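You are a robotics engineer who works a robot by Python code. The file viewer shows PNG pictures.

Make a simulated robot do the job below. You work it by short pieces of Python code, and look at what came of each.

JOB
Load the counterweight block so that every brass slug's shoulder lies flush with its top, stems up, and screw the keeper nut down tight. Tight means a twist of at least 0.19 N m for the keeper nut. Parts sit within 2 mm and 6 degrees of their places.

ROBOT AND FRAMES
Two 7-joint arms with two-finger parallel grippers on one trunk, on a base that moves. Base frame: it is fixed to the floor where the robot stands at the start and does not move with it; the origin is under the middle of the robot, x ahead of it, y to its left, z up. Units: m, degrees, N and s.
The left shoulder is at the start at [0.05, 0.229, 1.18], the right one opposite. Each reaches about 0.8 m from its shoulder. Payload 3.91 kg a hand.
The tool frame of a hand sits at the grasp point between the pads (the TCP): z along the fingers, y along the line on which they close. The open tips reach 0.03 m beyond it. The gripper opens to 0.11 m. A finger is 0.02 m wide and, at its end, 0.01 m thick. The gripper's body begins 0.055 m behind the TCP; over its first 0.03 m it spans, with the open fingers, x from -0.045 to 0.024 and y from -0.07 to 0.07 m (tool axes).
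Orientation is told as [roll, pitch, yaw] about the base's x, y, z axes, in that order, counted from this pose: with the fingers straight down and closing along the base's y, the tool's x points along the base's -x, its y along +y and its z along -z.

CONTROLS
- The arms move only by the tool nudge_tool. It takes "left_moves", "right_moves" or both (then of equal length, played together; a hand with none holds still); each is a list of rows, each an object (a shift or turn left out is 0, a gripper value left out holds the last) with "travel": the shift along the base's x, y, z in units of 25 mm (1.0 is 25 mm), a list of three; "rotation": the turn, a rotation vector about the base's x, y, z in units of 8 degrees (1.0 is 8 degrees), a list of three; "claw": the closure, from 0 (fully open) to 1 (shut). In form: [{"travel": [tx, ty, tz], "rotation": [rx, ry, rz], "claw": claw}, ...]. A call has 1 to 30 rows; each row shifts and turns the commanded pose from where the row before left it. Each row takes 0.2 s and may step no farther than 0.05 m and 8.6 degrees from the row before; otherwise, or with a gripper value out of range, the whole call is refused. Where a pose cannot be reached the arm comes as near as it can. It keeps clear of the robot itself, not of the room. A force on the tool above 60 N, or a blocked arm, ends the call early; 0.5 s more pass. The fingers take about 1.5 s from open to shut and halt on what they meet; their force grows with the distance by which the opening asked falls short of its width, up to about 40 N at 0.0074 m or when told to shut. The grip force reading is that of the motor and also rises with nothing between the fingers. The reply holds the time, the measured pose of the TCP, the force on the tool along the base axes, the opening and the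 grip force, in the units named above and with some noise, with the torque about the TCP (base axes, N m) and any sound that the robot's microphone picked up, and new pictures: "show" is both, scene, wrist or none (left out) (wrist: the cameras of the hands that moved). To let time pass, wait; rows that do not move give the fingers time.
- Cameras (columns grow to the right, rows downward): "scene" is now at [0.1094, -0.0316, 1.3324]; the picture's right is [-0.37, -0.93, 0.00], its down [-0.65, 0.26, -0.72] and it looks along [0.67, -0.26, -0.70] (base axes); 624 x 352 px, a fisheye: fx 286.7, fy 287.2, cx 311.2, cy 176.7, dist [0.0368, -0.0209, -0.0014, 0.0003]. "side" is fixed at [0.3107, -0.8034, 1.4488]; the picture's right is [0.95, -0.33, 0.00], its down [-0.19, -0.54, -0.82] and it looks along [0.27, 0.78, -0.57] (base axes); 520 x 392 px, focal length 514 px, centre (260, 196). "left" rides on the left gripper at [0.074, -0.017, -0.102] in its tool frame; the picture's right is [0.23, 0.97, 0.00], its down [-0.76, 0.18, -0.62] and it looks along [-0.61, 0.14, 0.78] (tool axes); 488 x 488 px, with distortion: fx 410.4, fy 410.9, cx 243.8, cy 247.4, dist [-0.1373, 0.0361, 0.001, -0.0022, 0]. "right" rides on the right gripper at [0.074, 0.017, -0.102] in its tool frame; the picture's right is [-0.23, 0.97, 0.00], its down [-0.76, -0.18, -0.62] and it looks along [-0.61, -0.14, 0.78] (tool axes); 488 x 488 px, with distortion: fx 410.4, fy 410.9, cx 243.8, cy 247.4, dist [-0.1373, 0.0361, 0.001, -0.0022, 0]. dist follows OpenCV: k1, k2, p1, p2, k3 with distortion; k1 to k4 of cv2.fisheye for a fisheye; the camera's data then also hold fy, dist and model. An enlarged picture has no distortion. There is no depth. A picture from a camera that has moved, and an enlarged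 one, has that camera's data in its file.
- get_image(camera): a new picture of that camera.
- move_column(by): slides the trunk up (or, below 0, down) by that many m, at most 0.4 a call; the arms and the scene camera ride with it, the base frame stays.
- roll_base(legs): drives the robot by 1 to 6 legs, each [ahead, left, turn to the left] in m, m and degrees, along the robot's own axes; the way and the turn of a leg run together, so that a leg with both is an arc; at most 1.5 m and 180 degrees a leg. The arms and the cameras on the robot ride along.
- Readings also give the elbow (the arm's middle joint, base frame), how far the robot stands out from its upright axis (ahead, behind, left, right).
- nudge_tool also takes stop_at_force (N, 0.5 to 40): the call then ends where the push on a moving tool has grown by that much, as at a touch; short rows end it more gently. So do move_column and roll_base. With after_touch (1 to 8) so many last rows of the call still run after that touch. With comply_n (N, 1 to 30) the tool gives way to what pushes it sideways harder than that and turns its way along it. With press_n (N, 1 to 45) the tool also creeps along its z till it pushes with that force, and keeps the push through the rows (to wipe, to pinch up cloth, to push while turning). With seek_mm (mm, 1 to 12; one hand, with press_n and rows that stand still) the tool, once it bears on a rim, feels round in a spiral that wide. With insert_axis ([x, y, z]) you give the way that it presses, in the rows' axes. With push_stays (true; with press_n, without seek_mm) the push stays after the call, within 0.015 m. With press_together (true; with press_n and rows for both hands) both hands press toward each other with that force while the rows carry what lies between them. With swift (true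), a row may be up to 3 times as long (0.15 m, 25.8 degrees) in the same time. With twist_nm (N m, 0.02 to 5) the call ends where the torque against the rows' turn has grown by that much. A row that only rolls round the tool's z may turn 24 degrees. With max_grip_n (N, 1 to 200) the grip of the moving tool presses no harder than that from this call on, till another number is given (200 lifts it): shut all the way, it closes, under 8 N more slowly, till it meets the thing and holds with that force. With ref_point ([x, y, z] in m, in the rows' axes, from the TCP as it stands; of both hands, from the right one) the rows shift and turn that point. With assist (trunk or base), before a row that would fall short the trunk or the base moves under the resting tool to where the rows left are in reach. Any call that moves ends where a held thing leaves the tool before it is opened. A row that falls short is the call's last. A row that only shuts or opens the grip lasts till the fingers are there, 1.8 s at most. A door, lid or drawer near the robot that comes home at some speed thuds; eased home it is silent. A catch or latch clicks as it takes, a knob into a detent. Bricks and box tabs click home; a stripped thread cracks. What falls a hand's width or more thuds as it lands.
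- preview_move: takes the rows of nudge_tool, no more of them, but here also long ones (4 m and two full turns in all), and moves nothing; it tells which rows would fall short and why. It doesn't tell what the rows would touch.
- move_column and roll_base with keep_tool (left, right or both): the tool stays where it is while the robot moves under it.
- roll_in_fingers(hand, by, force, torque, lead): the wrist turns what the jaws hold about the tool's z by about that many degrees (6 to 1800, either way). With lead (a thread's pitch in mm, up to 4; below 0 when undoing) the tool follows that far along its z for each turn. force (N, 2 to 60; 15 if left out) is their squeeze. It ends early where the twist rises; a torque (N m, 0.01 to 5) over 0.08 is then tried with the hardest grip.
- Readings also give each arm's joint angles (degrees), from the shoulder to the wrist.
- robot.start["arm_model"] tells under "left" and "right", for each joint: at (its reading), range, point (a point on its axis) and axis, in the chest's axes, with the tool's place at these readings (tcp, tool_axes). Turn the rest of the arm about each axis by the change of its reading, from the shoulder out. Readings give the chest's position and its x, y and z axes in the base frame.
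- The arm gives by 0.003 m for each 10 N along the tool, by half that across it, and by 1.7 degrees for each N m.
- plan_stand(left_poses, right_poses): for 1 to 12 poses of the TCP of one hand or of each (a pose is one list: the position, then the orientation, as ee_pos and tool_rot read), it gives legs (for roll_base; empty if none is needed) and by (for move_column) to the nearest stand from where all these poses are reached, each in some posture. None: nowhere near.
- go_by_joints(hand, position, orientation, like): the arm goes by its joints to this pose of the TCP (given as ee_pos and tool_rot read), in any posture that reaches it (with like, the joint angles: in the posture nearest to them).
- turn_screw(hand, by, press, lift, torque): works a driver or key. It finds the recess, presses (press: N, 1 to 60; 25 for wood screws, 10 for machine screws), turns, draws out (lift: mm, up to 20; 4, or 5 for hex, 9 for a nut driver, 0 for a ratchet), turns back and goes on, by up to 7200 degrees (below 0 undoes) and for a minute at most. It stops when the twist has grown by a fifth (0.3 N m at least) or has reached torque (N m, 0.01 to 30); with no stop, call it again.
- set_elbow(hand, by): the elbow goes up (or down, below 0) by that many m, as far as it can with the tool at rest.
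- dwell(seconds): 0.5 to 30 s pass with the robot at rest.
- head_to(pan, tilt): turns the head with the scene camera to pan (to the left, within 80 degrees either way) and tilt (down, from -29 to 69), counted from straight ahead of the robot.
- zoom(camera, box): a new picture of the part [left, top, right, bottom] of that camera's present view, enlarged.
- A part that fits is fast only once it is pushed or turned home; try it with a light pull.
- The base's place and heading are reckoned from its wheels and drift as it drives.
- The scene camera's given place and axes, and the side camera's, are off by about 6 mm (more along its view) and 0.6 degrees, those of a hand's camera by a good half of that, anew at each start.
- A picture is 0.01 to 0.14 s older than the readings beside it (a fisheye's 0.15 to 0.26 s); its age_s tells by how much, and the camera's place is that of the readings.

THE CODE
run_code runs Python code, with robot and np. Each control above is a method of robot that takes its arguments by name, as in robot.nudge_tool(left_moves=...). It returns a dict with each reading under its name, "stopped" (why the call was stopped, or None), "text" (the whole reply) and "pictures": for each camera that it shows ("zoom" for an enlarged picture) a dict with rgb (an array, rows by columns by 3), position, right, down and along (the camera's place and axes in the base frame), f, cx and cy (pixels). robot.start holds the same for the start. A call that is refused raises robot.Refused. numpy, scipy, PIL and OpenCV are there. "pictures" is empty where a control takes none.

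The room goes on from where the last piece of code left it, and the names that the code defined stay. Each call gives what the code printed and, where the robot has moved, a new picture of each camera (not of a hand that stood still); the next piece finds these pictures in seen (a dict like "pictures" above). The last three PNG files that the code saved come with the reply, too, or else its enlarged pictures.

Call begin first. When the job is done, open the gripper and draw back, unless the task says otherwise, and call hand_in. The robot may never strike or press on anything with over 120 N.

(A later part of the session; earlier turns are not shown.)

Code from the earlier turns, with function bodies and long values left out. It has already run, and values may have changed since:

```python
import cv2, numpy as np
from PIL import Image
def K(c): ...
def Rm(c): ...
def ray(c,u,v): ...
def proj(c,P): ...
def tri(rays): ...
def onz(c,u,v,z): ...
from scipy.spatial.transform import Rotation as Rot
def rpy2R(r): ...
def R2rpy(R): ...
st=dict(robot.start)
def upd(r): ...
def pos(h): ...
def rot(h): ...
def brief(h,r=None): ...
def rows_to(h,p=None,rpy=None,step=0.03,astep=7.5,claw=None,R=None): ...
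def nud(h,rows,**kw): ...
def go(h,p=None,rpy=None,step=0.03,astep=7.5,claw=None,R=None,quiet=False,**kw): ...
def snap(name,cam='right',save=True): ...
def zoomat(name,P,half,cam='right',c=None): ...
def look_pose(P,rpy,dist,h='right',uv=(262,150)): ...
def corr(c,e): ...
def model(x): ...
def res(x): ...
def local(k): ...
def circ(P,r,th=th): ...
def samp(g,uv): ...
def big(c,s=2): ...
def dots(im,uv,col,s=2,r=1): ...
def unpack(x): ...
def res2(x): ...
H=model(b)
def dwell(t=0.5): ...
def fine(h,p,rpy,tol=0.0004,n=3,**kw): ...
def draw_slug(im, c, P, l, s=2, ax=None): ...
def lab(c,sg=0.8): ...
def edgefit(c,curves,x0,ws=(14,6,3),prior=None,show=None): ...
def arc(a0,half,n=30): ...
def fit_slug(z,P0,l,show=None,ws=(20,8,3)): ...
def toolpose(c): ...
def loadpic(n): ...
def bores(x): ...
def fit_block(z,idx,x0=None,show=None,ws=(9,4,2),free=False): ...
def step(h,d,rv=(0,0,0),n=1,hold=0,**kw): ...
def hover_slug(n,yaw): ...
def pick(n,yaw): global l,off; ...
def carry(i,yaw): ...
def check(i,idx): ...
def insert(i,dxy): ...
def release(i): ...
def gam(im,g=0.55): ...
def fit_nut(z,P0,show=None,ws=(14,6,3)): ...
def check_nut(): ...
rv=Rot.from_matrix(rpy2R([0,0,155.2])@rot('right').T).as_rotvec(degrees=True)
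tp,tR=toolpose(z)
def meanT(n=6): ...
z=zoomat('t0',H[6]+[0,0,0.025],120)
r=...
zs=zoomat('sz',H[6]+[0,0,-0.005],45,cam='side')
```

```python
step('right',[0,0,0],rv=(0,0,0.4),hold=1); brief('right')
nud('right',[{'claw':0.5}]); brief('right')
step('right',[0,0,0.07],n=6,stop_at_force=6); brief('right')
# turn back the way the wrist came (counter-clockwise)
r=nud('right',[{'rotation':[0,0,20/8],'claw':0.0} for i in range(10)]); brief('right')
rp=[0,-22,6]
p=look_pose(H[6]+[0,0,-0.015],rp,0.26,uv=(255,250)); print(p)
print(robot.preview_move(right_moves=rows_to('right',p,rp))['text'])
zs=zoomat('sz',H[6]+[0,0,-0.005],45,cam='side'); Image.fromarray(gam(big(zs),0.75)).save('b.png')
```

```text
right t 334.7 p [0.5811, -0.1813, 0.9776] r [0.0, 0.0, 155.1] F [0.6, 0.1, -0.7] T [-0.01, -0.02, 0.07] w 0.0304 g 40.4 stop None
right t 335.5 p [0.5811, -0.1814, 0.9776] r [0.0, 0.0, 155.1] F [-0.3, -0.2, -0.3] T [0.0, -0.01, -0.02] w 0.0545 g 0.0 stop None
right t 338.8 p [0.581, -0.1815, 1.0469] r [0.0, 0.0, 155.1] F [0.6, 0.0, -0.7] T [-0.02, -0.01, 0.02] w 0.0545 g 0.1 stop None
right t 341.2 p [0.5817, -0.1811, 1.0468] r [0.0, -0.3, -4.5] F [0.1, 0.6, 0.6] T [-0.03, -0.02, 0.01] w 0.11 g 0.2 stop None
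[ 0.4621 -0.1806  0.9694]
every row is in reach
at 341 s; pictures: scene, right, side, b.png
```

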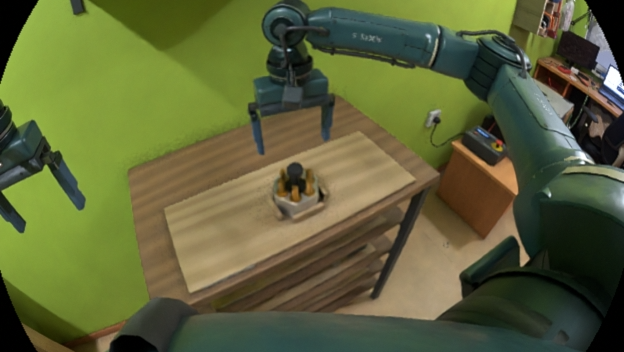

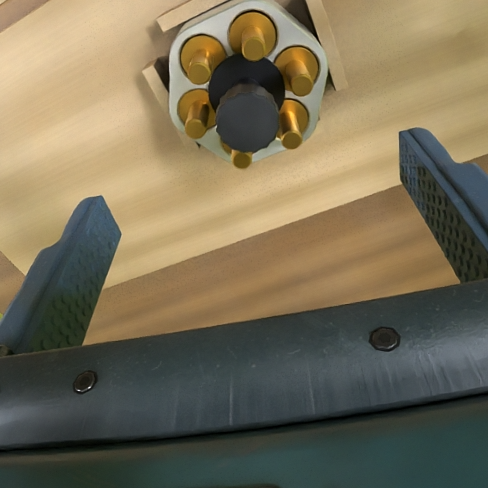

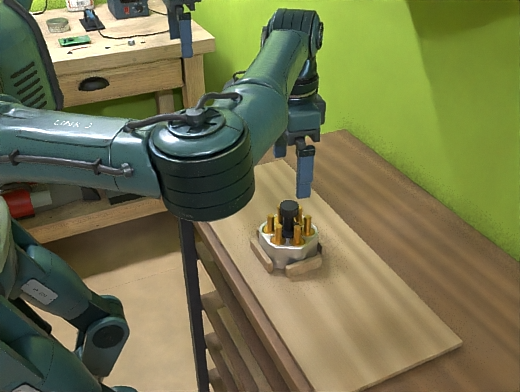

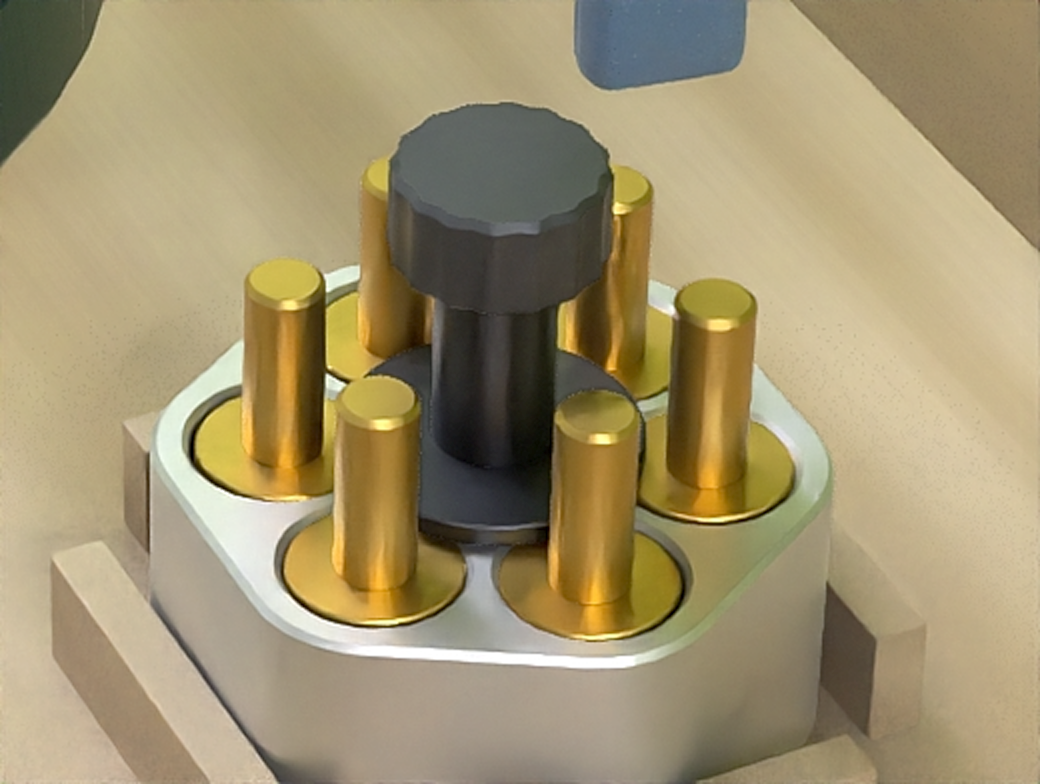

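```python
go('right',[0.48,-0.18,1.04],[0,-10,6],quiet=True)
go('right',p,rp,step=0.02); dwell(0.5)
z=zoomat('f1',H[6]+[0,0,-0.008],90); Image.fromarray(gam(big(z),0.7)).save('a.png')
z=zoomat('f2',H[6]+[-0.02,0,-0.02],42); Image.fromarray(gam(big(z),0.7)).save('b.png')
go('right',[0.46,-0.28,1.12],[0,0,0])
```

```text
right t 343.8 p [0.4615, -0.1797, 0.9696] r [0.0, -22.0, 6.0] F [0.3, -0.5, -0.3] T [0.0, -0.03, 0.03] w 0.11 g 0.0 stop None
right t 346.1 p [0.4594, -0.2808, 1.1198] r [-0.1, -0.2, 0.0] F [-1.2, 0.4, 0.6] T [-0.03, 0.0, -0.01] w 0.11 g 0.0 stop None
at 346 s; pictures: scene, right, side, a.png, b.png
```

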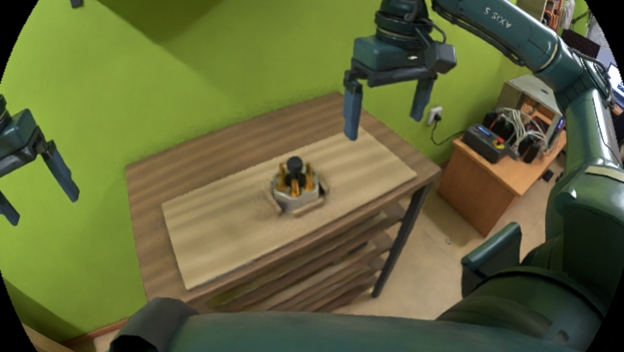

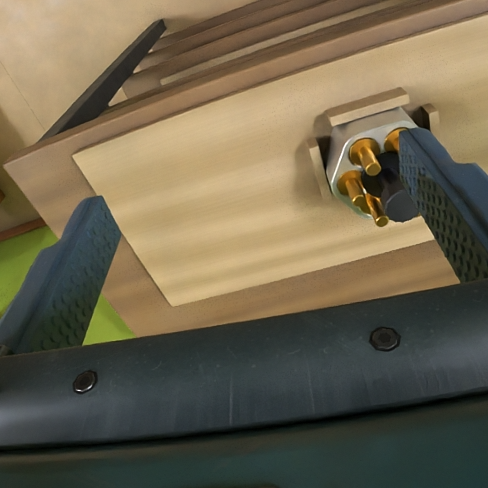

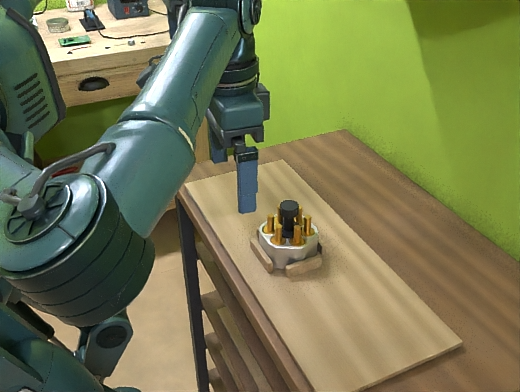

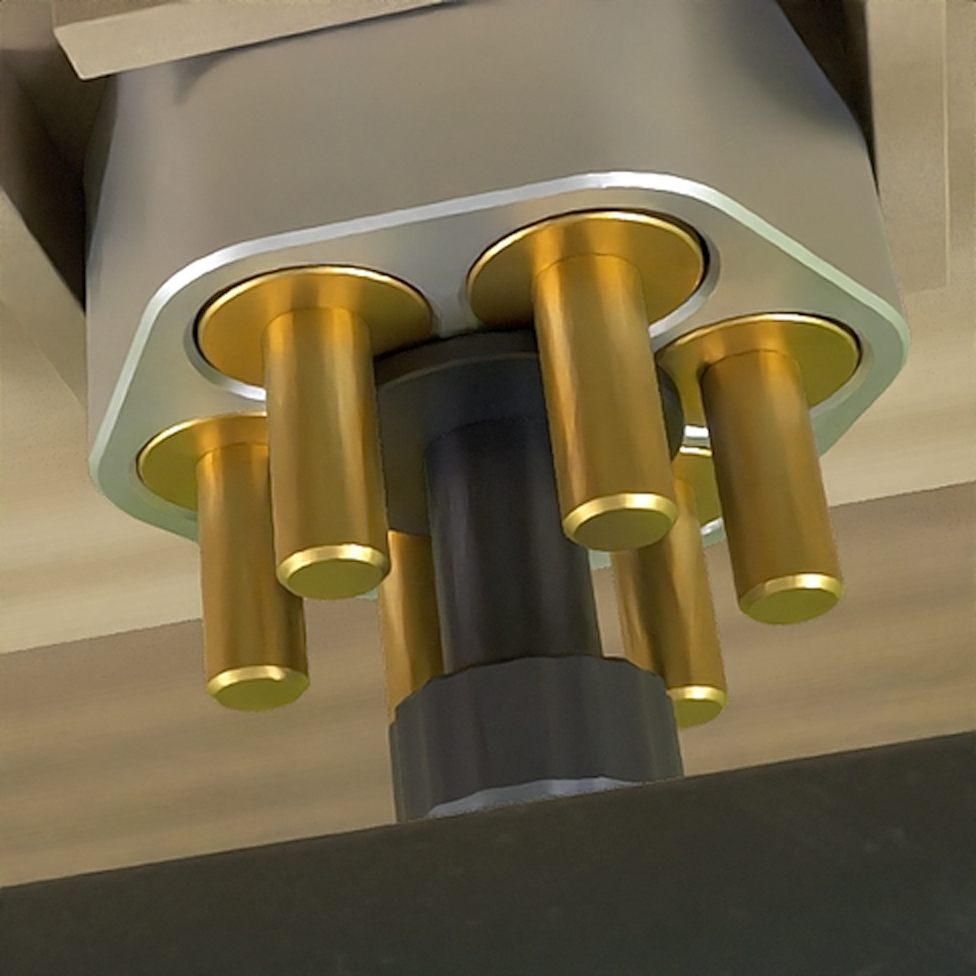

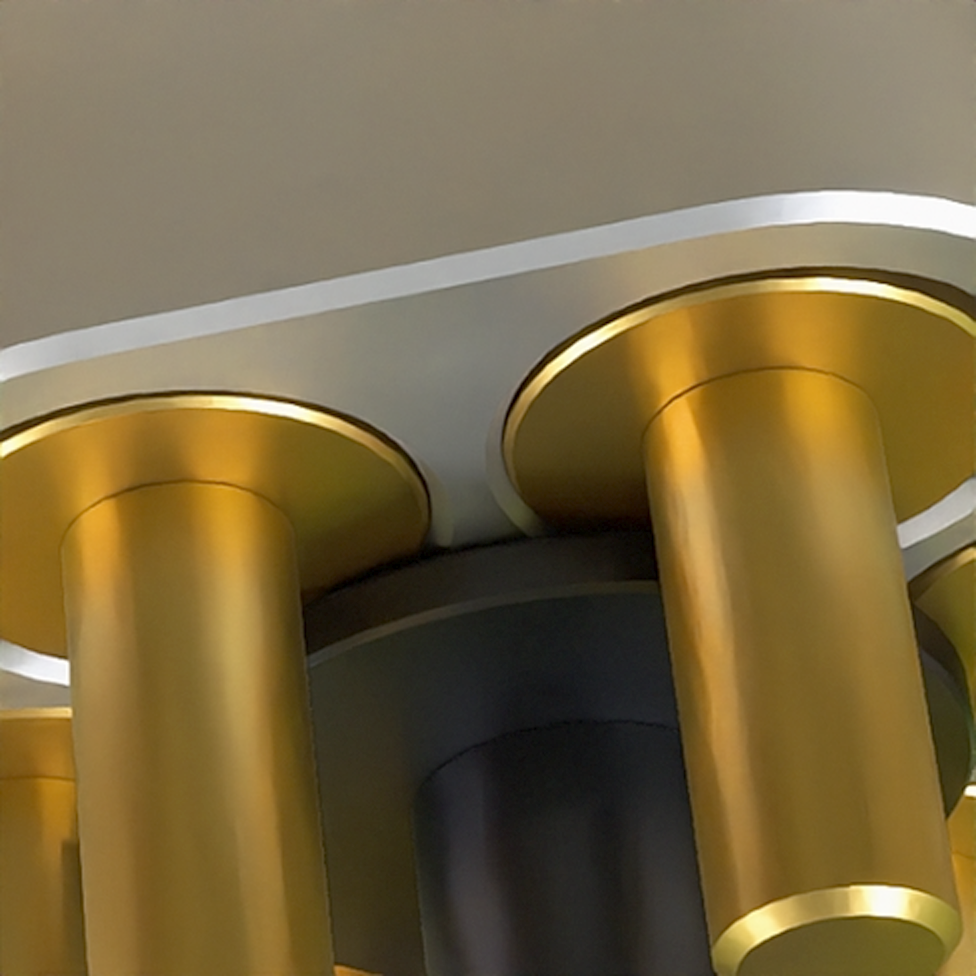

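Request:
hand_in()

```text
Handed in.
```

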